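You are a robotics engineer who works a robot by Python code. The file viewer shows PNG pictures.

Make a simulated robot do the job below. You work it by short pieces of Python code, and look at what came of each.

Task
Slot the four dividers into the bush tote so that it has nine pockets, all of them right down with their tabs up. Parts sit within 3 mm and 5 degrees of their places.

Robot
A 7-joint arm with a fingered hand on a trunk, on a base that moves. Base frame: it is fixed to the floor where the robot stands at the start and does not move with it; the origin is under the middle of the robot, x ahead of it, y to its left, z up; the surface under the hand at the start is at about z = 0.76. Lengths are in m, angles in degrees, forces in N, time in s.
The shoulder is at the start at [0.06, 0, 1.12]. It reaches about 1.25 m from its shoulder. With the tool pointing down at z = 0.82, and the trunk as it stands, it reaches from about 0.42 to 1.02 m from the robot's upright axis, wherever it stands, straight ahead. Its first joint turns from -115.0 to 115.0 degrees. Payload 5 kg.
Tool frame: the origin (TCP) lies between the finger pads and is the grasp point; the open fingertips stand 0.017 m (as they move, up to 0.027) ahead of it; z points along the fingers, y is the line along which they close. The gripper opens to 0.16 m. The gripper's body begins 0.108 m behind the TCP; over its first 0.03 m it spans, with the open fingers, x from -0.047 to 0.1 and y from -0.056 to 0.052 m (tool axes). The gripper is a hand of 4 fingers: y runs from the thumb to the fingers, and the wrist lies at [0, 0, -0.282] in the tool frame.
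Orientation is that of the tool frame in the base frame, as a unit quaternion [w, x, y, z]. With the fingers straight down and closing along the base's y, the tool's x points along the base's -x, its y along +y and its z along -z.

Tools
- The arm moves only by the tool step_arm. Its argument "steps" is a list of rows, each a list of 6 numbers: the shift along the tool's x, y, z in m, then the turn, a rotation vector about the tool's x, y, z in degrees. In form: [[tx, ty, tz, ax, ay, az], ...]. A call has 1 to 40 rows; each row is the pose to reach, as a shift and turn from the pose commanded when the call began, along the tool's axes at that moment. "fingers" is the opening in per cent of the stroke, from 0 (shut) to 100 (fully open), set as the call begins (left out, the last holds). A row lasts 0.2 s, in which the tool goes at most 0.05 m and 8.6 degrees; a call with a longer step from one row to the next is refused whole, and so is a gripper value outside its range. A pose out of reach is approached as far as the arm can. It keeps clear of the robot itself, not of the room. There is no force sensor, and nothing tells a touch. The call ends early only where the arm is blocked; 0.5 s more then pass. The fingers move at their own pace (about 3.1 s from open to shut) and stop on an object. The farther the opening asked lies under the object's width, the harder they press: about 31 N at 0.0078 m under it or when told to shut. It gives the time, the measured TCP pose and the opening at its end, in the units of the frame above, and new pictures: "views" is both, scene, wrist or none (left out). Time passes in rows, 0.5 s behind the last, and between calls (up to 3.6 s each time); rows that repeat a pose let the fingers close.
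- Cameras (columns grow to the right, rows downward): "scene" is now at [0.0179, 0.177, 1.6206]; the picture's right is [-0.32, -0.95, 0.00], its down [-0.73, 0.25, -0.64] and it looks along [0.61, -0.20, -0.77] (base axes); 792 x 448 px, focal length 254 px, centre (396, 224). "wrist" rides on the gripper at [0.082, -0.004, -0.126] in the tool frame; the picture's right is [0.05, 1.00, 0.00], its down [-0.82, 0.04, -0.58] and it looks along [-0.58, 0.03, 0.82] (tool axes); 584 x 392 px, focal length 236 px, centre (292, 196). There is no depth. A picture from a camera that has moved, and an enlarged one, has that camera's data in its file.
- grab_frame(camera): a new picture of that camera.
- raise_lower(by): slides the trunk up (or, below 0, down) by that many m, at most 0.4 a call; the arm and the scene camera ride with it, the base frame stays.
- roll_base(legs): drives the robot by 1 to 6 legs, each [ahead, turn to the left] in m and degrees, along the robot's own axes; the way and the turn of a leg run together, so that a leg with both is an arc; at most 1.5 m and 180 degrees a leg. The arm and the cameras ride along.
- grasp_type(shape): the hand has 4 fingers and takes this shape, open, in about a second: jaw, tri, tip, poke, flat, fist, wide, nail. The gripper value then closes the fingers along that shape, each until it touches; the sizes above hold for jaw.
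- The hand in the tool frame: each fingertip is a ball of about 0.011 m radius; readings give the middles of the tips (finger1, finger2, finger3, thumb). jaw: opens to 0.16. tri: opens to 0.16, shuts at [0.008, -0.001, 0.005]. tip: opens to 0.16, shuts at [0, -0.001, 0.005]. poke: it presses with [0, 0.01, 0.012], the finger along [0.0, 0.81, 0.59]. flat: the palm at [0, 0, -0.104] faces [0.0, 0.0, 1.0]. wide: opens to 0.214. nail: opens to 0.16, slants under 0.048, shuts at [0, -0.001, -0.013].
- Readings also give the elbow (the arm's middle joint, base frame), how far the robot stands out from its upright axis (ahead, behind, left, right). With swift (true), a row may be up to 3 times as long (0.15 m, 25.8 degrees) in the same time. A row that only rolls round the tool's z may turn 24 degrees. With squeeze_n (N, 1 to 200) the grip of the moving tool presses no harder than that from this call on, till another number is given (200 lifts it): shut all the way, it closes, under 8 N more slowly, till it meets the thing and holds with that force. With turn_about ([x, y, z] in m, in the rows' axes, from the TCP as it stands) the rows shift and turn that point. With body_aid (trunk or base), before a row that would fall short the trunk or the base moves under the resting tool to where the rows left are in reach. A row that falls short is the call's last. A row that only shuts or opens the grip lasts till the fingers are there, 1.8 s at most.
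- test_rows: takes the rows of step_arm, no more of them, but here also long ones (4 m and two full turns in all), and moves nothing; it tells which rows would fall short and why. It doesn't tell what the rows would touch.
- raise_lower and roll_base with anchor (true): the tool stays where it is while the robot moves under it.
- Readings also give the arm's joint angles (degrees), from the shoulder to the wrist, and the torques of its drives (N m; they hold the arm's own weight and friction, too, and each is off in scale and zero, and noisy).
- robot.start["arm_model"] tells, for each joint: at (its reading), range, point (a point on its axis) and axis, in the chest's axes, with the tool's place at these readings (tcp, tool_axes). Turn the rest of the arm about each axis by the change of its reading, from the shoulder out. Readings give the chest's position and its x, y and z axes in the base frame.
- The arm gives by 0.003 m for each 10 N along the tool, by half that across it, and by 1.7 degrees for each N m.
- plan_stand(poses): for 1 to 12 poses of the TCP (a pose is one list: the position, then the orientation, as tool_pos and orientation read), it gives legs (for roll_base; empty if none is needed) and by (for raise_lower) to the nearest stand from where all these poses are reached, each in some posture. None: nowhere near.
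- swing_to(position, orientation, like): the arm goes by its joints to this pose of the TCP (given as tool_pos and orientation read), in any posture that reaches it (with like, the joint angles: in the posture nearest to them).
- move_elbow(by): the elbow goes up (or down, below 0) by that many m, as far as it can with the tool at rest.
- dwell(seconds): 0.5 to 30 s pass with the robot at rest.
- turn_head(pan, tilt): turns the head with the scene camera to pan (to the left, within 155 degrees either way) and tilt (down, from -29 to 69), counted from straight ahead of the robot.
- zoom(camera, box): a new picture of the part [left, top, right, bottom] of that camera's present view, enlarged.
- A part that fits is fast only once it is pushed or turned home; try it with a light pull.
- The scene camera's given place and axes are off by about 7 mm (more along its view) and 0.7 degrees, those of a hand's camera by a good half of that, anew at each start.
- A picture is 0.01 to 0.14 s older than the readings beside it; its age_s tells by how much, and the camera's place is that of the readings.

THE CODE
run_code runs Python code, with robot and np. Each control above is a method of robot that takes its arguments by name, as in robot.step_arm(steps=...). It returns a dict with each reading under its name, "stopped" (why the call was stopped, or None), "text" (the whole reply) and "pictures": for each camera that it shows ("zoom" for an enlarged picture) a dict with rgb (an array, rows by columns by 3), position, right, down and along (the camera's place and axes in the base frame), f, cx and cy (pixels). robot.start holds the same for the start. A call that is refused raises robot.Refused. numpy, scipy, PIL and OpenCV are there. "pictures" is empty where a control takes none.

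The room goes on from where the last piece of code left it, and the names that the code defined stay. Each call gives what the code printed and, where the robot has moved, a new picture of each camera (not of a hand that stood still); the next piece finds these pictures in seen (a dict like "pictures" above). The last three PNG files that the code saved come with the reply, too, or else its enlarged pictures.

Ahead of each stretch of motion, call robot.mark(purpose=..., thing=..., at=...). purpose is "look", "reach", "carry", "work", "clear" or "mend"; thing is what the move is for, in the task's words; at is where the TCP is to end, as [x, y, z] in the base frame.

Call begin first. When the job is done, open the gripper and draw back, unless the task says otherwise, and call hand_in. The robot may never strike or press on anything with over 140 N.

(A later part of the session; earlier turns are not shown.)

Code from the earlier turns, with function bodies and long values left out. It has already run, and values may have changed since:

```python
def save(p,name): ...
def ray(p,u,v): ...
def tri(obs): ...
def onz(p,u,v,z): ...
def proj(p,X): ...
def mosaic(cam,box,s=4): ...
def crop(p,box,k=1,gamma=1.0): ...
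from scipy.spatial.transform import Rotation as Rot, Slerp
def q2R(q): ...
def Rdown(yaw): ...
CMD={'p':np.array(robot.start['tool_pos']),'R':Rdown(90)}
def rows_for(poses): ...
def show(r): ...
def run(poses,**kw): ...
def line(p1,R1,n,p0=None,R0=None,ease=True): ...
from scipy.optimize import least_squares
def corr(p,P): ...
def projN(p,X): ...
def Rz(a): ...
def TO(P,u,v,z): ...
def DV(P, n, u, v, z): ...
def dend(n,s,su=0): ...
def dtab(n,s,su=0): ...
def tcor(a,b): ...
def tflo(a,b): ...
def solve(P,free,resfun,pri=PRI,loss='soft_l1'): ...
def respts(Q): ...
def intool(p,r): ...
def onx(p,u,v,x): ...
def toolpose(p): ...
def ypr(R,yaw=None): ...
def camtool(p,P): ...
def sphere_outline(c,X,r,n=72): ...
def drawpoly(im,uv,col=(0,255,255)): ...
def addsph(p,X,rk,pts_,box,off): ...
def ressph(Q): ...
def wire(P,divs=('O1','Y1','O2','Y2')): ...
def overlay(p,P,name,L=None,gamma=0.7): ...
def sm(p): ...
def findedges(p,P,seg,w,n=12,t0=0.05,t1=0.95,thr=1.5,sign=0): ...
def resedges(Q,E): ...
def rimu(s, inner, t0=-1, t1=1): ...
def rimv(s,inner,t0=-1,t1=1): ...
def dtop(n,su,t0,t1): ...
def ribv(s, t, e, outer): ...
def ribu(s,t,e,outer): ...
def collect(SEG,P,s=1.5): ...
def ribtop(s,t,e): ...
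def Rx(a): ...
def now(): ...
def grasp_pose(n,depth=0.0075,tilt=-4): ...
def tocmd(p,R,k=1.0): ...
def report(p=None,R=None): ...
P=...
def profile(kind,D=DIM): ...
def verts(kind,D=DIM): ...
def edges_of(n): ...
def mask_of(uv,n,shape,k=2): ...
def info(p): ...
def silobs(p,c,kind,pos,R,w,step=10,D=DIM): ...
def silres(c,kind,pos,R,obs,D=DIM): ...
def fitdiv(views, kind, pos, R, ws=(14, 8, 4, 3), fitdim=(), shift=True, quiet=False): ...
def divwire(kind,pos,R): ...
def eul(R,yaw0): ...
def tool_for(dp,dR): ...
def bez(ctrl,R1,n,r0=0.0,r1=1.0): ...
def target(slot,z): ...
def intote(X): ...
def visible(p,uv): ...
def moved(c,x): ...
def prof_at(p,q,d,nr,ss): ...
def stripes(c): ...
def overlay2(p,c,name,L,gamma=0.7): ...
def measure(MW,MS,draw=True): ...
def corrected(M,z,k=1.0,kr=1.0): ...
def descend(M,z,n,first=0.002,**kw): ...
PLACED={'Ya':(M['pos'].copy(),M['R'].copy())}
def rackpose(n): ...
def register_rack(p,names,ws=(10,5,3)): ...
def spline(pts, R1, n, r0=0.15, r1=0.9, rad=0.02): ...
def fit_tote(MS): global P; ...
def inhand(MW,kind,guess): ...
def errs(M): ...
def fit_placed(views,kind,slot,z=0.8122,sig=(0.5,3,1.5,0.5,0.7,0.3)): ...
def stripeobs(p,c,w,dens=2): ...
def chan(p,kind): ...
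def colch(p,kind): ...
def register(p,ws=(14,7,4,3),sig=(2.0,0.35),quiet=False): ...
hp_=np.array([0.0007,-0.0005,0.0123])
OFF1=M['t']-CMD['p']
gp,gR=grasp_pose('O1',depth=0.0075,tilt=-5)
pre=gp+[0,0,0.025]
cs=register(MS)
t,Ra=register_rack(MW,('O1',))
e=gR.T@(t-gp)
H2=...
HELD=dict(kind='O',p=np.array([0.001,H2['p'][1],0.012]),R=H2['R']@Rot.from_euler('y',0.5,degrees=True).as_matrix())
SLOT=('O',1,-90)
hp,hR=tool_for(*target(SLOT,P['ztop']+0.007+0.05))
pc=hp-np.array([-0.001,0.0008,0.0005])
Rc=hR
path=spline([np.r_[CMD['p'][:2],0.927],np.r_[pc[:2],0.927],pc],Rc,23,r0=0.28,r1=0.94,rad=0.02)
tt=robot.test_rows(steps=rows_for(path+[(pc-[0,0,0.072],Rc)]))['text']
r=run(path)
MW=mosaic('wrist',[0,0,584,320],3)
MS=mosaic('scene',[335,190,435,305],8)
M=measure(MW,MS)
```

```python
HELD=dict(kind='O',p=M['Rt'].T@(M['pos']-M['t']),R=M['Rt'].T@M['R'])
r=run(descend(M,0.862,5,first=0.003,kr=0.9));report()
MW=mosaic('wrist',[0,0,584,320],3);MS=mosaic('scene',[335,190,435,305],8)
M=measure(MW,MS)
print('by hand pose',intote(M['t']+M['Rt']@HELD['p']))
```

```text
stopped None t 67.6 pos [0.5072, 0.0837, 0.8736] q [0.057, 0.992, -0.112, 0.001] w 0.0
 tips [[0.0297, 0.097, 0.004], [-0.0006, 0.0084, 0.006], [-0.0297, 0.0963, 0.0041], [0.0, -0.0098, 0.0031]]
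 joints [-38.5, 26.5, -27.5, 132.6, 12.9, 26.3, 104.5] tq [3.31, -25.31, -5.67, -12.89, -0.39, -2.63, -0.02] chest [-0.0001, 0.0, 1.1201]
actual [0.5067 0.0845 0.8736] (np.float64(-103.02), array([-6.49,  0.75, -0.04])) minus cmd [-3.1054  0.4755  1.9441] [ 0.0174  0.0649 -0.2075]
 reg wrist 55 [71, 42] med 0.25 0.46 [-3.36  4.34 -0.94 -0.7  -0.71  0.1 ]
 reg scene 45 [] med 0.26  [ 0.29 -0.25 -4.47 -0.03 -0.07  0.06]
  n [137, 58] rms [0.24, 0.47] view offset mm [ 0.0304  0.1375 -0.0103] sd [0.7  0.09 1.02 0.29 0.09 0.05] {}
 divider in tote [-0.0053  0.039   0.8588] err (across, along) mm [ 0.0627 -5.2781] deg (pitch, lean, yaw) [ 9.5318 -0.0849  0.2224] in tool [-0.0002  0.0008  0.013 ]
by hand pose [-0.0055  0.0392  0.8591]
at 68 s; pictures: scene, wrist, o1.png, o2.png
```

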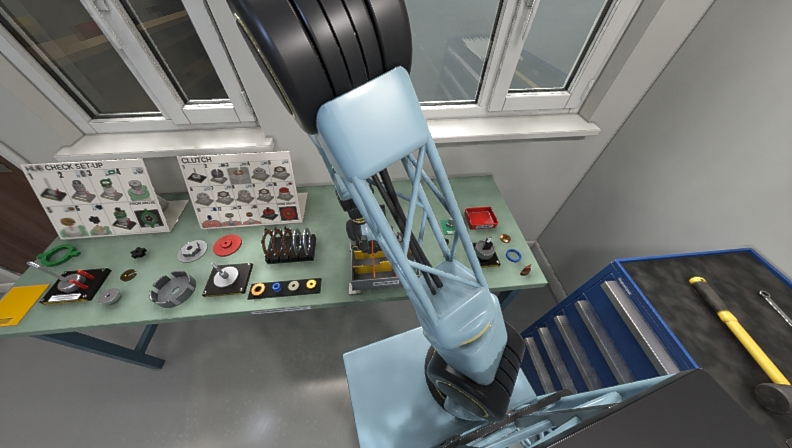

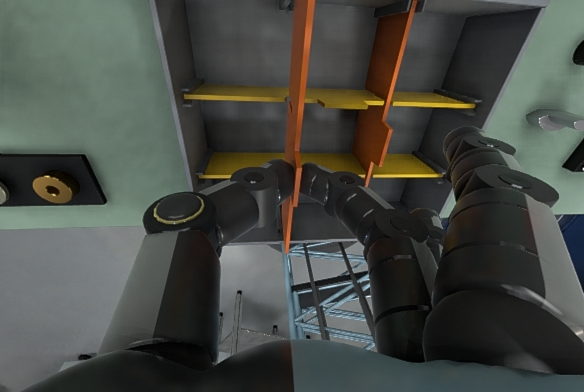

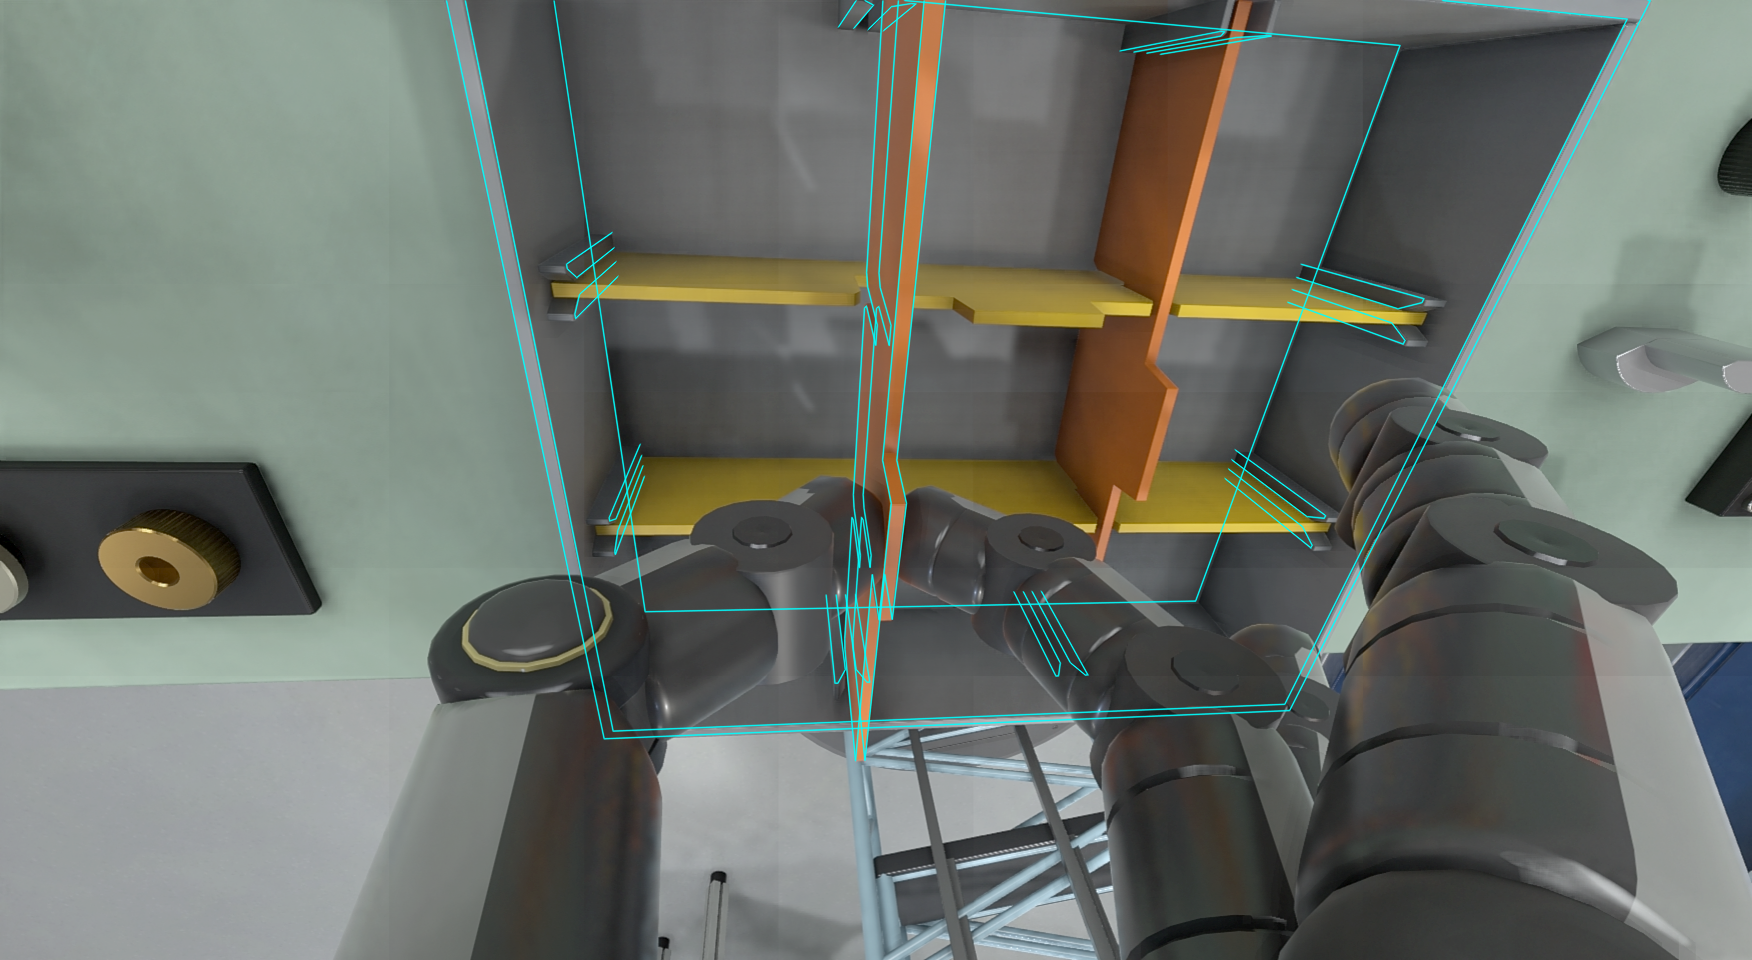

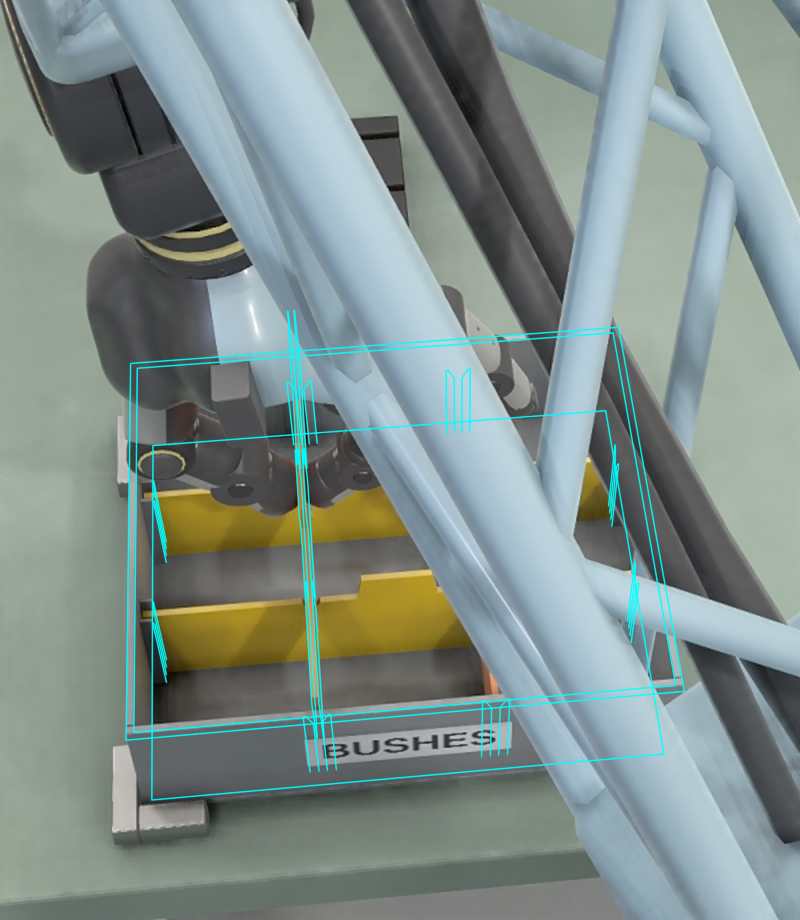

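```python
Z=mosaic('scene',[345,255,405,300],13)
save(Z,'o1.png')
Zw=mosaic('wrist',[250,0,350,67],6)
save(crop(Zw,[0,0,600,402],1.5,0.7),'o2.png')
Zw2=mosaic('wrist',[240,200,340,267],6)
save(crop(Zw2,[0,0,600,402],1.5,0.7),'o3.png')
V,n=verts('O');X=np.array([intote(x) for x in M['pos']+V@M['R'].T])
print(((X[:n]+X[n:])/2))
print(intote(CMD['p']),intote(M['t']))
```

```text
[[ 0.008   0.0391  0.8765]
 [ 0.0106  0.0391  0.8615]
 [ 0.0882  0.0394  0.8746]
 [ 0.0961  0.0393  0.828 ]
 [ 0.0939  0.0393  0.8249]
 [ 0.0393  0.0391  0.8157]
 [ 0.0367  0.0391  0.8193]
 [ 0.0331  0.0391  0.841 ]
 [ 0.0286  0.0391  0.8403]
 [ 0.0322  0.0391  0.8186]
 [ 0.0309  0.039   0.8143]
 [-0.0249  0.0388  0.8049]
 [-0.0276  0.0388  0.8085]
 [-0.0312  0.0388  0.8302]
 [-0.0357  0.0388  0.8295]
 [-0.032   0.0388  0.8078]
 [-0.0334  0.0388  0.8035]
 [-0.0879  0.0386  0.7943]
 [-0.091   0.0386  0.7966]
 [-0.0988  0.0386  0.8431]
 [-0.0211  0.0389  0.8562]
 [-0.0236  0.0389  0.8712]]
[0.     0.0394 0.8717] [-0.0054  0.0414  0.8717]
at 68 s; pictures: o1.png, o2.png, o3.png
```

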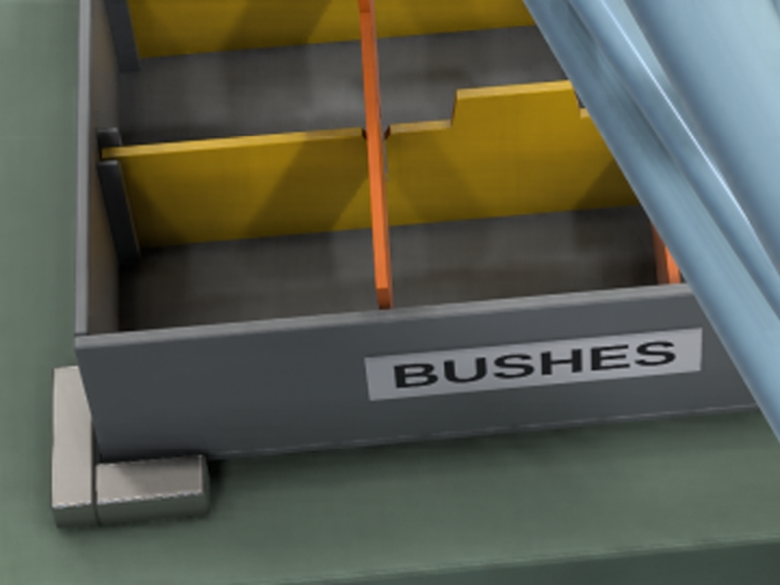

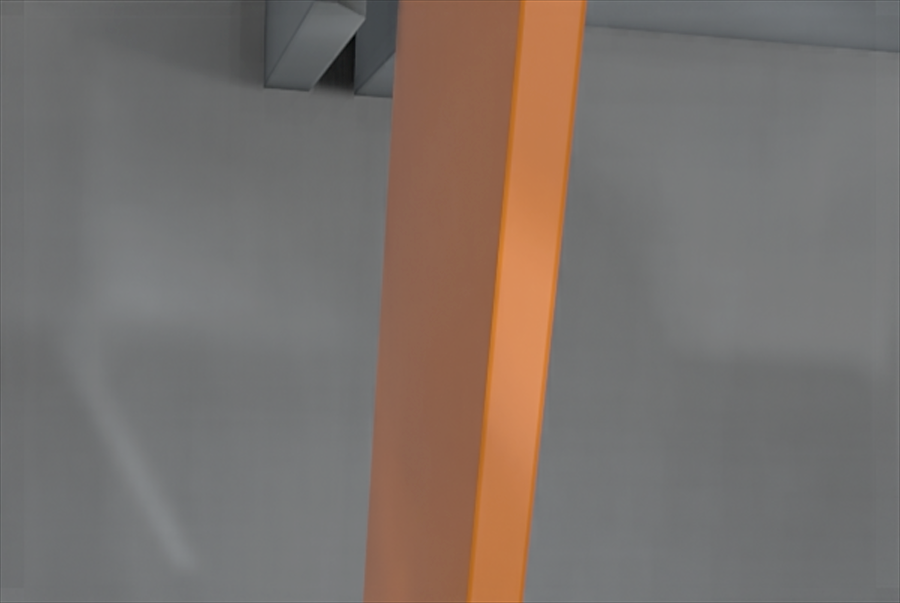

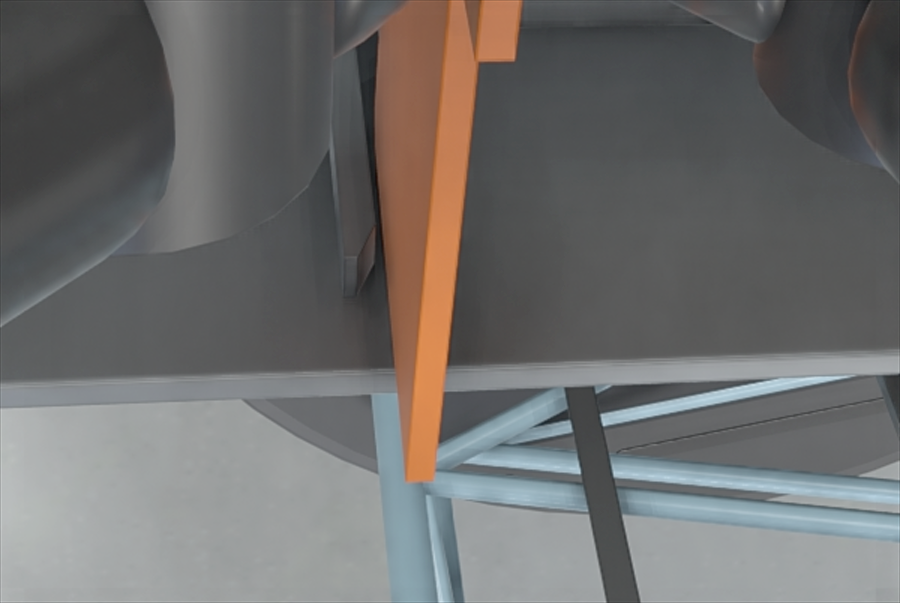

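```python
HELD=dict(kind='O',p=M['Rt'].T@(M['pos']-M['t']),R=M['Rt'].T@M['R'])
Rt_=Rz(P['Tyaw']);off=Rt_@np.array([0.0002,0.0016,0.0015])
dp,dR=target(SLOT,P['ztop']+0.005+0.05);dp=dp+Rt_@np.array([-0.0007,0,0])
hp,hR=tool_for(dp,dR);print(intote(hp),ypr(hR))
p0=M['t']-off+np.array([0,0,0.001])+Rt_@np.array([0.001,0,0]);R0=CMD['R'];rv=Rot.from_matrix(R0.T@hR).as_rotvec();print(np.degrees(rv))
path=[(p0+(hp-off-p0)*s,R0@Rot.from_rotvec(rv*s).as_matrix()) for s in(0.06,0.16,0.3,0.46,0.62,0.78,0.91,1.0)]
print(np.array([intote(p) for p,_ in path]))
print(robot.test_rows(steps=rows_for(path+[(hp-off-[0,0,0.071],hR)]))['text'])
robot.mark(purpose='mend',thing='second orange divider',at=[float(v) for v in hp])
r=run(path);report(hp,hR)
MW=mosaic('wrist',[0,0,584,320],3);MS=mosaic('scene',[335,190,435,305],8)
M=measure(MW,MS)
print('by hand pose',intote(M['t']+M['Rt']@HELD['p']))
```

```text
[0.0013 0.0414 0.8956] (np.float64(-102.08), array([-6.84, -7.98,  0.48]))
[-0.4094 -8.568  -1.1149]
[[-0.0043  0.0398  0.8726]
 [-0.0037  0.0398  0.8749]
 [-0.0029  0.0398  0.8781]
 [-0.002   0.0398  0.8818]
 [-0.0011  0.0398  0.8854]
 [-0.0002  0.0398  0.8891]
 [ 0.0006  0.0398  0.8921]
 [ 0.0011  0.0398  0.8941]]
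every row is in reach
fingertips at the last pose, as now bent (base frame): [[0.52, -0.018, 0.828], [0.509, 0.074, 0.819], [0.462, -0.003, 0.836], [0.513, 0.093, 0.82]]
stopped None t 69.7 pos [0.5116, 0.0829, 0.8953] q [0.052, 0.99, -0.109, -0.077] w 0.0
 tips [[0.0297, 0.097, 0.004], [-0.0006, 0.0084, 0.006], [-0.0297, 0.0963, 0.0041], [0.0, -0.0098, 0.0031]]
 joints [-34.8, 27.2, -26.4, 126.3, 13.3, 40.0, 101.5] tq [1.64, -26.6, -2.7, -9.74, -0.31, 0.35, -0.03] chest [-0.0, -0.0001, 1.1214]
actual [0.51   0.0841 0.8947] (np.float64(-102.19), array([-6.82, -8.23,  0.49])) minus cmd [-0.8809 -0.0414  0.5645] [ 0.0311 -0.2636  0.101 ]
  error in tool axes mm [-0.9109  1.6966  1.285 ] deg [ 0.0311 -0.2636  0.101 ]
 reg wrist 66 [67, 61] med 0.22 0.5 [ 3.49  1.    1.52  0.04  0.31 -0.08]
 reg scene 109 [] med 0.23  [-0.05 -0.11  0.05  0.01 -0.02 -0.  ]
  n [142, 79] rms [0.25, 0.37] view offset mm [-0.2576  0.4086 -0.1263] sd [0.56 0.07 0.57 0.27 0.07 0.04] {}
 divider in tote [0.0008 0.0393 0.8847] err (across, along) mm [-0.214   0.8492] deg (pitch, lean, yaw) [-6.6554 -0.2461 -0.145 ] in tool [-0.0001  0.0007  0.0124]
by hand pose [0.0007 0.0391 0.8841]
at 70 s; pictures: scene, wrist, o1.png, o2.png
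```

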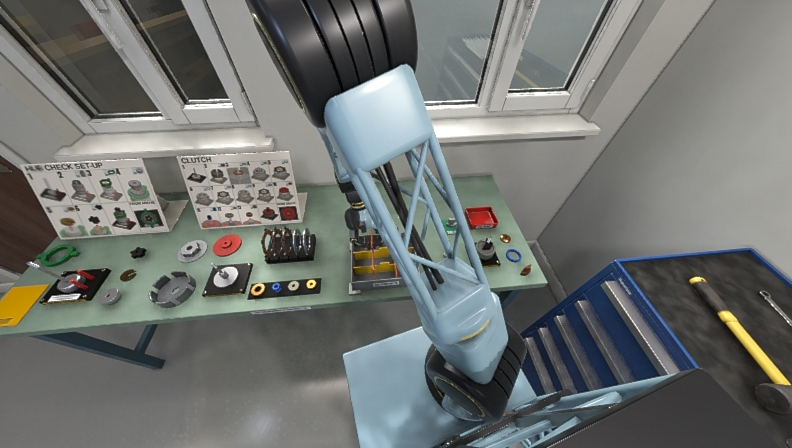

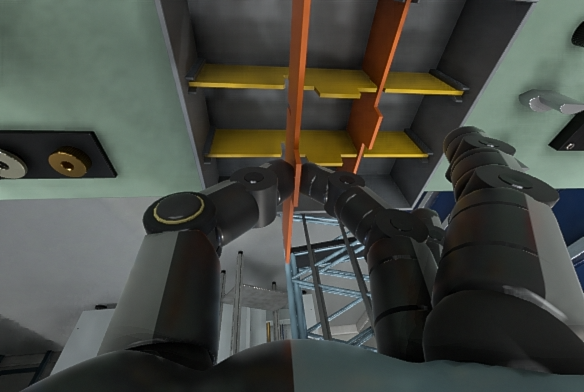

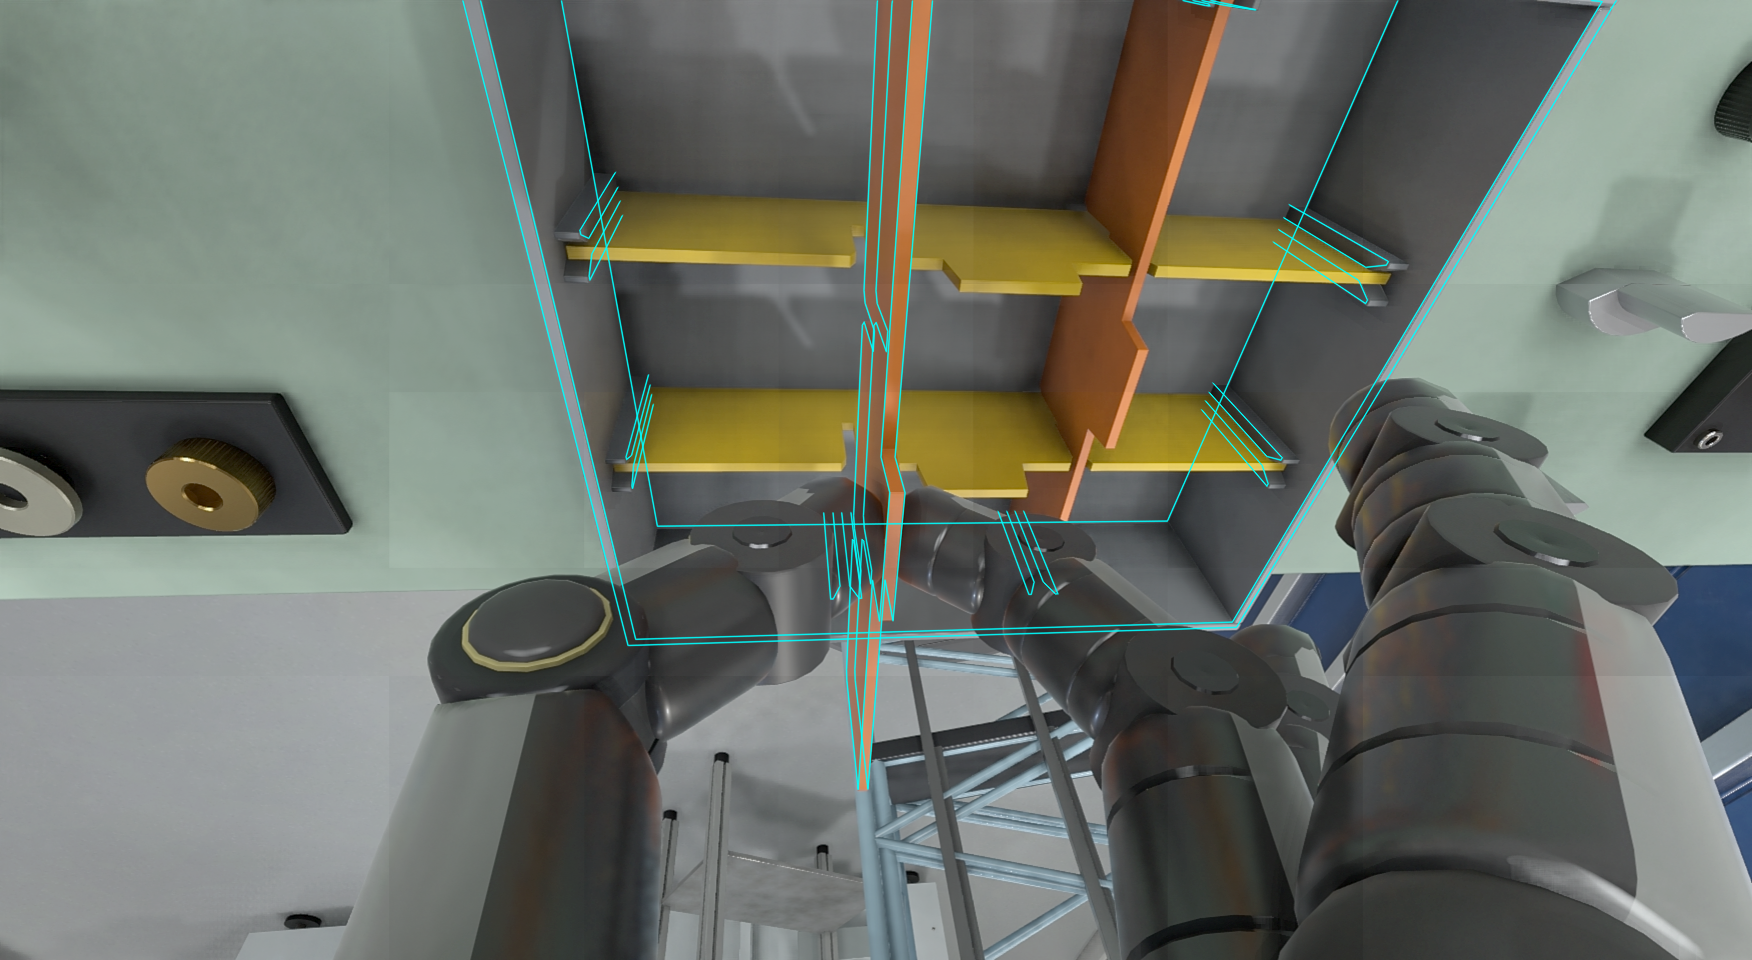

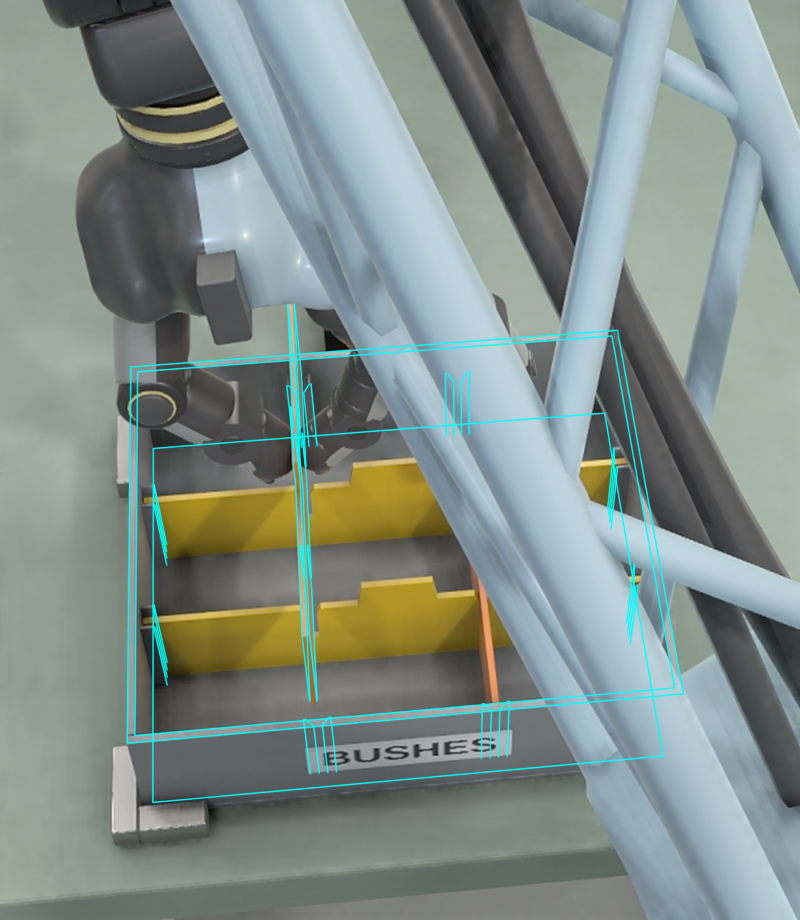

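```python
def sub(cam,box,s,c):
    q=mosaic(cam,box,s);cq=dict(c,f=q['f'],cx=q['cx'],cy=q['cy']);return q,cq
def ticks(pos,R,kind='O'):
    V,n=verts(kind);X=pos+V@R.T;L=[]
    for i in range(n):
        if abs(V[i,1])>0.09 or V[i,2]>0.01:
            d=X[n+i]-X[i];L+=[np.array([X[i]-d*1.3,X[i]-d*0.3]),np.array([X[n+i]+d*0.3,X[n+i]+d*1.3])]
    return L
def closeup(M):
    L=ticks(M['pos'],M['R'])
    for s in(1,-1):
        for i in(0,1): L.append(np.array([TO(P,s*(P['A']-i*P['tw']),v,P['ztop']) for v in(0.05,0.065)]))
    q,cq=sub('scene',[362,224,384,285],16,M['cs']);overlay2(q,cq,'o2.png',L)
    q2,cq2=sub('wrist',[260,130,330,280],7,M['cw']);overlay2(q2,cq2,'o1.png',L)
    return (q,cq),(q2,cq2)
CS,CW=closeup(M)
```

```text
at 70 s; pictures: o2.png, o1.png
```

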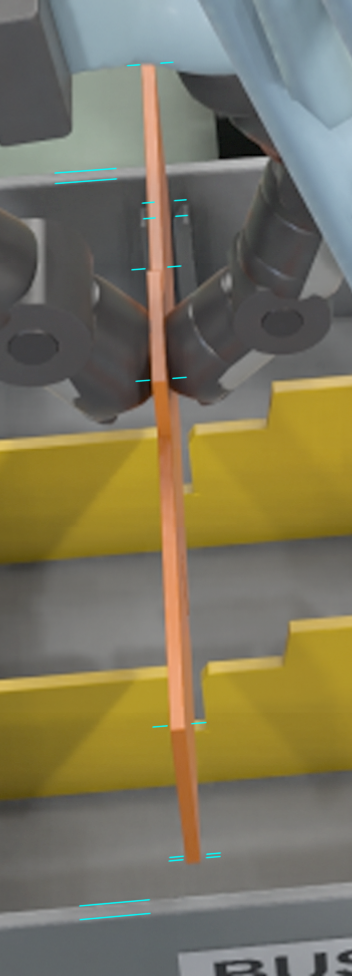

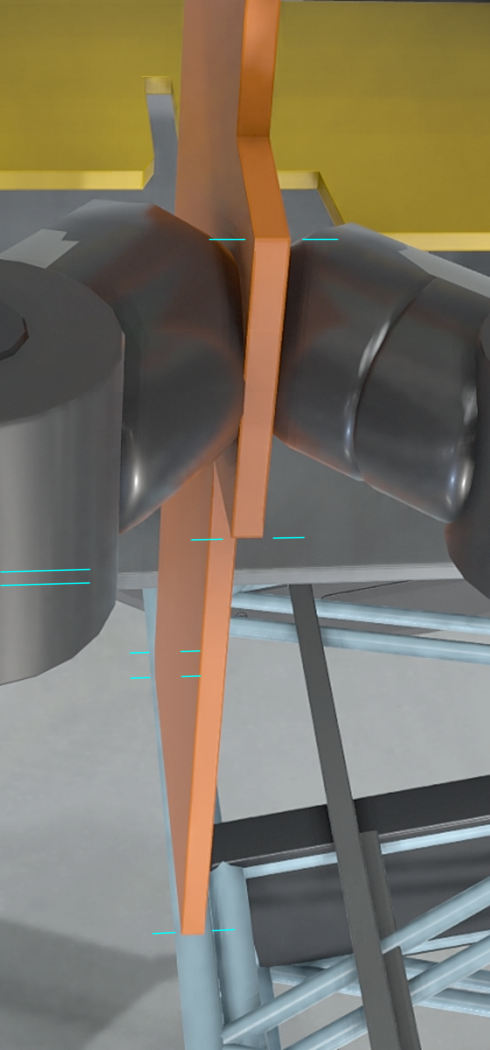

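```python
def refine(M,picks):
    def un(x): return M['pos']+M['R']@np.array([0,x[0],x[1]])*1e-3,M['R']@Rx(x[2])
    def f(x):
        p,R=un(x);o=[]
        for c,vz,row in picks: o.append(max(projN(c,p+R@np.array([0,v,z]))[0][1] for v,z in vz)-row)
        return np.array(o)
    s=least_squares(lambda x:np.r_[f(x)/1.5,x[0]/1.5,x[1]/1.5,x[2]/0.4],np.zeros(3));print('refine',s.x.round(2),'res',f(s.x).round(1))
    M=dict(M);M['pos'],M['R']=un(s.x);print(intote(M['pos']),errs(M),'in tool',M['Rt'].T@(M['pos']-M['t']));return M
LO,tb,th_=P['LO'],P['tabw'],P['tabh'];BOT=[(-LO,-0.0473),(-LO+0.0027,-0.05)]
M=refine(M,[(CS[1],[(tb,th_)],271),(CS[1],[(-tb,th_)],381),(CS[1],[(-LO,0)],729),(CS[1],BOT,863),(CW[1],[(tb,th_)],238),(CW[1],[(-tb,th_)],537),(CW[1],[(-LO,0)],934)])
HELD=dict(kind='O',p=M['Rt'].T@(M['pos']-M['t']),R=M['Rt'].T@M['R'])
def corners(pos,R): return np.array([intote(pos+R@np.array([0,v,z])) for v,z in((LO,-0.0473),(LO-0.0027,-0.05),(-LO+0.0027,-0.05),(-LO,-0.0473))])[:,[0,2]]
print(corners(M['pos'],M['R']))
def steer(M,ubot,z,pitch,kr=1.0):
    # command that brings the divider's bottom middle to ubot, its top middle to height z, at that pitch
    tp,tR=target(SLOT,z);tR=tR@Rx(pitch);tp=tp+Rz(P['Tyaw'])@np.array([ubot-0.05*np.sin(np.radians(pitch)),0,0])
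    dR=Rot.from_rotvec(Rot.from_matrix(tR@M['R'].T).as_rotvec()*kr).as_matrix()
    return tp+dR@(CMD['p']-M['pos']),dR@CMD['R'],(tp,tR)
pc,Rc,tg_=steer(M,-0.0003,0.8775,-2.8);print(corners(*tg_))
r=run(line(pc,Rc,5));report()
MW=mosaic('wrist',[0,0,584,320],3);MS=mosaic('scene',[335,190,435,305],8)
M=measure(MW,MS);print(corners(M['pos'],M['R']))
CS,CW=closeup(M)
```

```text
refine [-0.45 -0.72 -0.35] res [ 0.6  1.5 -2.  -0.8  0.4  0.5 -1. ]
[0.0003 0.0393 0.884 ] (array([-0.2122,  0.3177]), array([-7.0072, -0.2457, -0.1457])) in tool [-0.0005  0.0006  0.0131]
[[ 0.0887  0.8255]
 [ 0.0857  0.8232]
 [-0.0972  0.8456]
 [-0.0996  0.8486]]
[[ 0.0946  0.8256]
 [ 0.0917  0.8231]
 [-0.0923  0.8321]
 [-0.0949  0.8349]]
stopped None t 71.1 pos [0.5135, 0.0823, 0.8889] q [0.055, 0.991, -0.112, -0.039] w 0.0
 tips [[0.0297, 0.097, 0.004], [-0.0006, 0.0084, 0.006], [-0.0297, 0.0963, 0.0041], [0.0, -0.0098, 0.0031]]
 joints [-36.7, 26.6, -27.2, 128.9, 12.8, 34.0, 103.2] tq [1.77, -26.68, -3.58, -9.31, -0.17, 0.17, -0.02] chest [0.0002, -0.0002, 1.1214]
actual [0.5133 0.0841 0.8883] (np.float64(-102.72), array([-6.68, -3.79,  0.22])) minus cmd [1.3893 0.4368 0.6192] [-0.0037 -0.0742  0.2745]
 reg wrist 69 [68, 44] med 0.27 0.67 [ 1.93  1.35  0.24 -0.08  0.42  0.03]
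 reg scene 101 [] med 0.24  [ 0.07 -0.04 -0.21 -0.   -0.02  0.01]
  n [143, 75] rms [0.25, 0.37] view offset mm [-0.2611  0.4281 -0.1332] sd [0.51 0.07 0.6  0.26 0.07 0.04] {}
 divider in tote [0.003  0.0395 0.8769] err (across, along) mm [-0.4598  3.0117] deg (pitch, lean, yaw) [-3.1133 -0.1127  0.0312] in tool [-0.0003  0.0006  0.0125]
[[ 0.0951  0.8245]
 [ 0.0923  0.8219]
 [-0.0917  0.8319]
 [-0.0943  0.8348]]
at 71 s; pictures: scene, wrist, o2.png, o1.png
```

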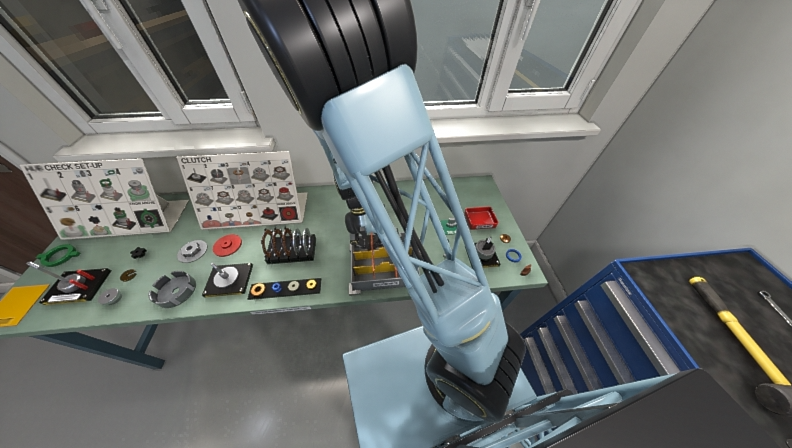

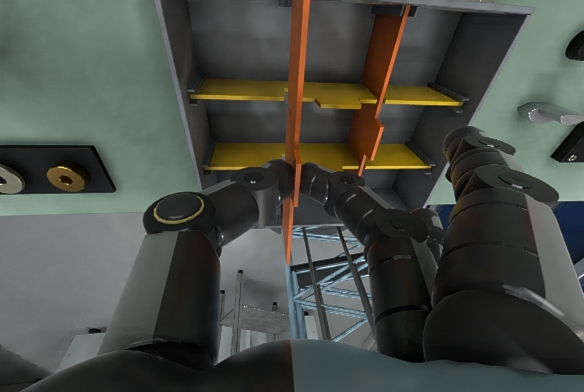

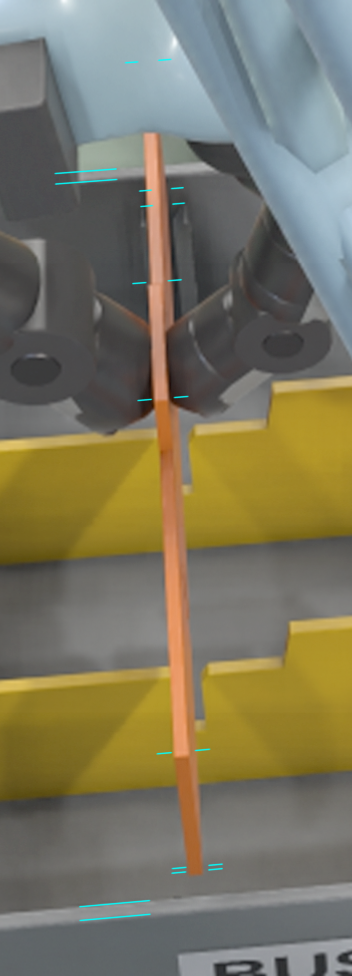

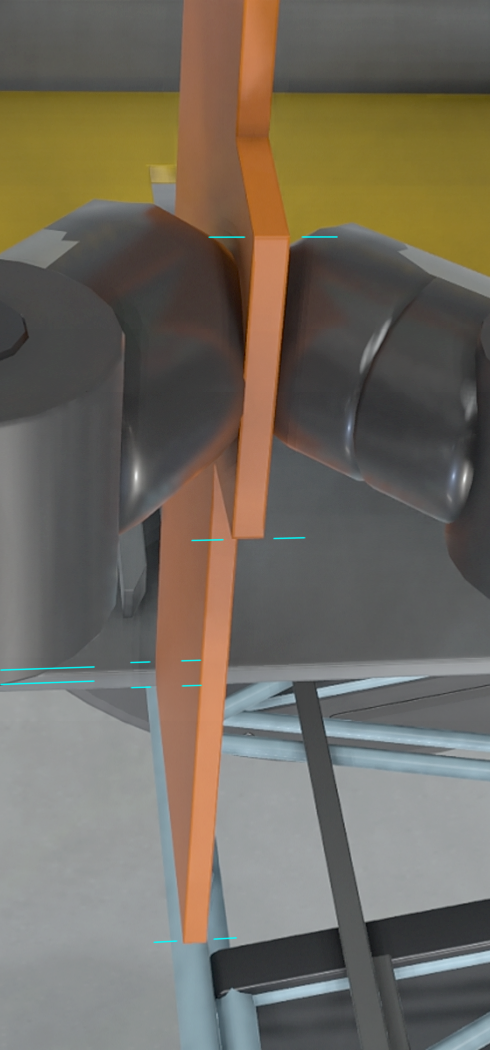

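```python
M=refine(M,[(CS[1],[(tb,th_)],283),(CS[1],[(-tb,th_)],401),(CS[1],[(-LO,0)],756),(CS[1],BOT,875),(CW[1],[(tb,th_)],236),(CW[1],[(-tb,th_)],537),(CW[1],[(-LO,0)],942)])
print(corners(M['pos'],M['R']))
HELD=dict(kind='O',p=M['Rt'].T@(M['pos']-M['t']),R=M['Rt'].T@M['R'])
pc,Rc,tg_=steer(M,0.0,0.8665,-0.2);print(corners(*tg_))
r=run(line(pc,Rc,6));report()
MW=mosaic('wrist',[0,0,584,320],3);MS=mosaic('scene',[335,190,435,305],8)
M=measure(MW,MS);print(corners(M['pos'],M['R']))
CS,CW=closeup(M)
```

```text
refine [-0.4  -0.68 -0.29] res [ 2.   0.4 -2.2 -0.8  0.2  0.9 -1.2]
[0.0026 0.0395 0.8762] (array([-0.4582,  2.5714]), array([-3.4038, -0.1128,  0.0309])) in tool [-0.0007  0.0006  0.0132]
[[ 0.0944  0.8234]
 [ 0.0916  0.8208]
 [-0.0924  0.8318]
 [-0.0949  0.8346]]
[[ 0.0948  0.8189]
 [ 0.0921  0.8162]
 [-0.0921  0.8168]
 [-0.0948  0.8195]]
stopped None t 72.6 pos [0.5083, 0.0835, 0.8788] q [0.057, 0.992, -0.114, -0.011] w 0.0
 tips [[0.0297, 0.097, 0.004], [-0.0006, 0.0084, 0.006], [-0.0297, 0.0963, 0.0041], [0.0, -0.0098, 0.0031]]
 joints [-38.0, 26.4, -27.5, 131.5, 12.9, 28.7, 104.2] tq [0.22, -26.64, -4.26, -8.13, -0.4, 0.13, 0.03] chest [-0.0, -0.0002, 1.1214]
actual [0.509  0.0847 0.8786] (np.float64(-103.05), array([-6.5 , -0.6 ,  0.03])) minus cmd [0.106  0.8434 0.7172] [ 0.073  -0.0967  0.2081]
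 reg wrist 65 [72, 41] med 0.27 0.49 [ 2.84  1.99 -0.06 -0.35  0.63  0.05]
 reg scene 79 [] med 0.22  [ 0.3   0.02 -0.26 -0.   -0.01 -0.01]
  n [144, 64] rms [0.23, 0.31] view offset mm [0.0271 0.0331 0.0063] sd [0.65 0.07 0.83 0.28 0.08 0.04] {}
 divider in tote [-0.0001  0.0392  0.867 ] err (across, along) mm [-0.1273 -0.0598] deg (pitch, lean, yaw) [ 0.3672 -0.2102 -0.031 ] in tool [-0.      0.0007  0.0127]
[[ 0.0951  0.8203]
 [ 0.0924  0.8176]
 [-0.0919  0.8164]
 [-0.0946  0.8191]]
at 73 s; pictures: scene, wrist, o2.png, o1.png
```

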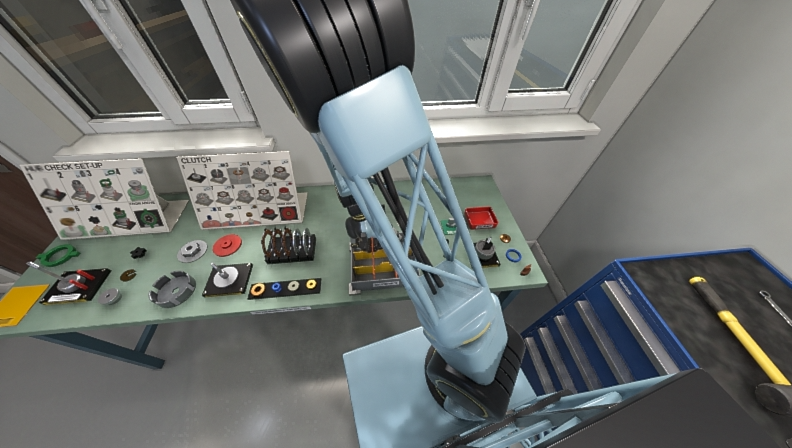

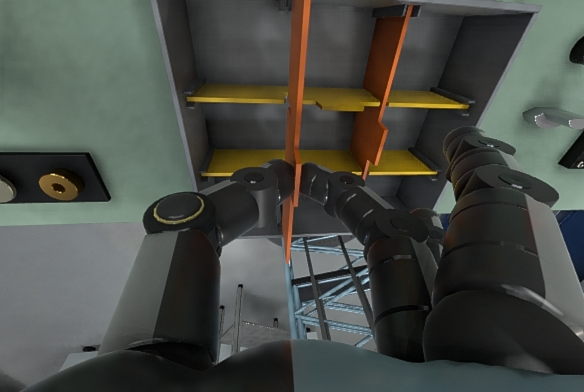

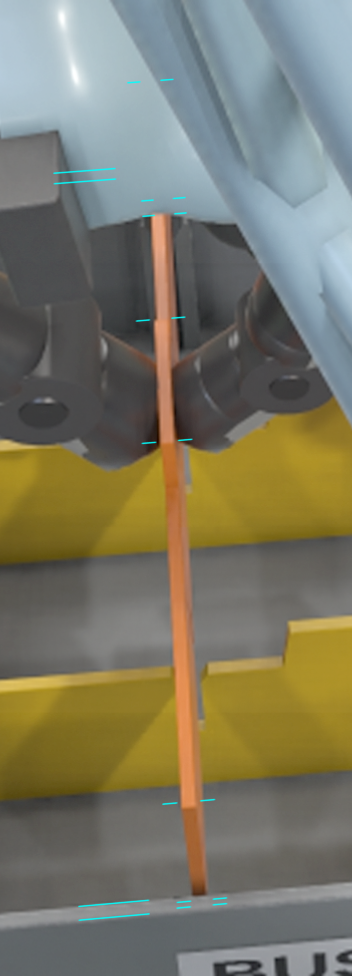

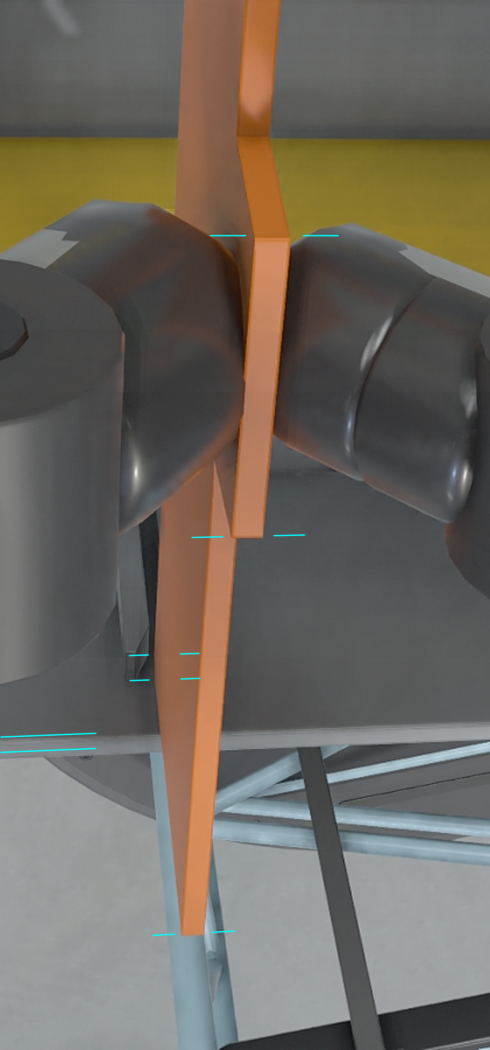

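```python
HELD=dict(kind='O',p=M['Rt'].T@(M['pos']-M['t']),R=M['Rt'].T@M['R'])
robot.mark(purpose='carry',thing='second orange divider',at=[float(v) for v in CMD['p']-[0,0,0.055]])
pc,Rc,tg_=steer(M,-0.0004,0.842,0.1,kr=0.7)
r=run(line(pc,Rc,6));report()
def inhand_px():
    q=mosaic('wrist',[260,130,330,280],7);ch=colch(q,'O');rows=np.where((ch[700:,:]>40).sum(1)>8)[0];return 700+rows.max()+1
def quick():
    global MW,MS,M
    MW=mosaic('wrist',[0,0,584,320],3);MS=mosaic('scene',[335,190,435,305],8)
    cw=register(MW);t,Ra=toolpose(MW);c0=corr(MW,P)
    dR=Rot.from_matrix(np.c_[cw['right'],cw['down'],cw['along']]@np.linalg.inv(np.c_[c0['right'],c0['down'],c0['along']])).as_matrix()
    t2=cw['position']+dR@(t-c0['position']);R2=dR@Ra
    M=dict(pos=t2+R2@HELD['p'],R=R2@HELD['R'],t=t2,Rt=R2,cw=cw,cs=corr(MS,P))
    px=inhand_px();print('by hand pose',intote(M['pos']),errs(M),'end row in hand',px)
    overlay2(MW,cw,'o1.png',wire(P,())+divwire('O',M['pos'],M['R']));save(MS,'o2.png');return px
px=quick()
e,a=errs(M)
if abs(px-934)<10 and abs(e[0])<1.3 and abs(e[1])<1.5 and abs(r['joint torques'][5])<1.2:
    pc,Rc,tg_=steer(M,-0.0003,0.827,0.0,kr=0.4);pc[:2]=0.5*(pc[:2]+CMD['p'][:2])
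    r=run(line(pc,Rc,4));report();px=quick()
```

```text
stopped None t 74.1 pos [0.5092, 0.0836, 0.8537] q [0.057, 0.992, -0.113, -0.012] w 0.0
 tips [[0.0297, 0.097, 0.004], [-0.0006, 0.0084, 0.006], [-0.0297, 0.0963, 0.0041], [0.0, -0.0098, 0.0031]]
 joints [-36.1, 29.3, -25.4, 131.7, 14.9, 25.8, 102.7] tq [0.92, -28.79, -3.85, -7.43, -0.32, 0.07, -0.07] chest [0.0002, -0.0001, 1.1214]
actual [0.5081 0.0849 0.8525] (np.float64(-103.07), array([-6.58, -0.68,  0.04])) minus cmd [-0.2872  1.1161 -0.4595] [-0.1531  0.0023  0.2689]
 reg wrist 49 [70, 36] med 0.2 0.5 [ 3.    1.76  0.59 -0.32  0.5   0.01]
by hand pose [-0.0004  0.0392  0.8413] (array([-0.1484, -0.4497]), array([ 0.3995, -0.2286, -0.0983])) end row in hand 936
stopped None t 75.4 pos [0.5091, 0.0837, 0.8394] q [0.053, 0.992, -0.114, -0.015] w 0.0
 tips [[0.03, 0.0964, 0.0038], [-0.0006, 0.0084, 0.006], [-0.0297, 0.0953, 0.005], [0.0, -0.0098, 0.0031]]
 joints [-34.2, 30.9, -23.5, 131.5, 16.4, 24.4, 101.1] tq [0.7, -29.17, -2.39, -5.75, -0.21, -0.13, 0.0] chest [-0.0001, -0.0001, 1.1214]
actual [0.5088 0.0846 0.8374] (np.float64(-103.06), array([-6.2 , -1.12,  0.06])) minus cmd [ 0.301   0.9012 -1.239 ] [ 0.1382 -0.287   0.3163]
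 reg wrist 46 [77, 27] med 0.23 0.49 [ 2.56  2.11  1.16 -0.14  0.45  0.07]
by hand pose [-0.0003  0.0397  0.8267] (array([-0.6696, -0.2876]), array([-0.0268,  0.3373, -0.0912])) end row in hand 936
at 75 s; pictures: scene, wrist, o1.png, o2.png
```

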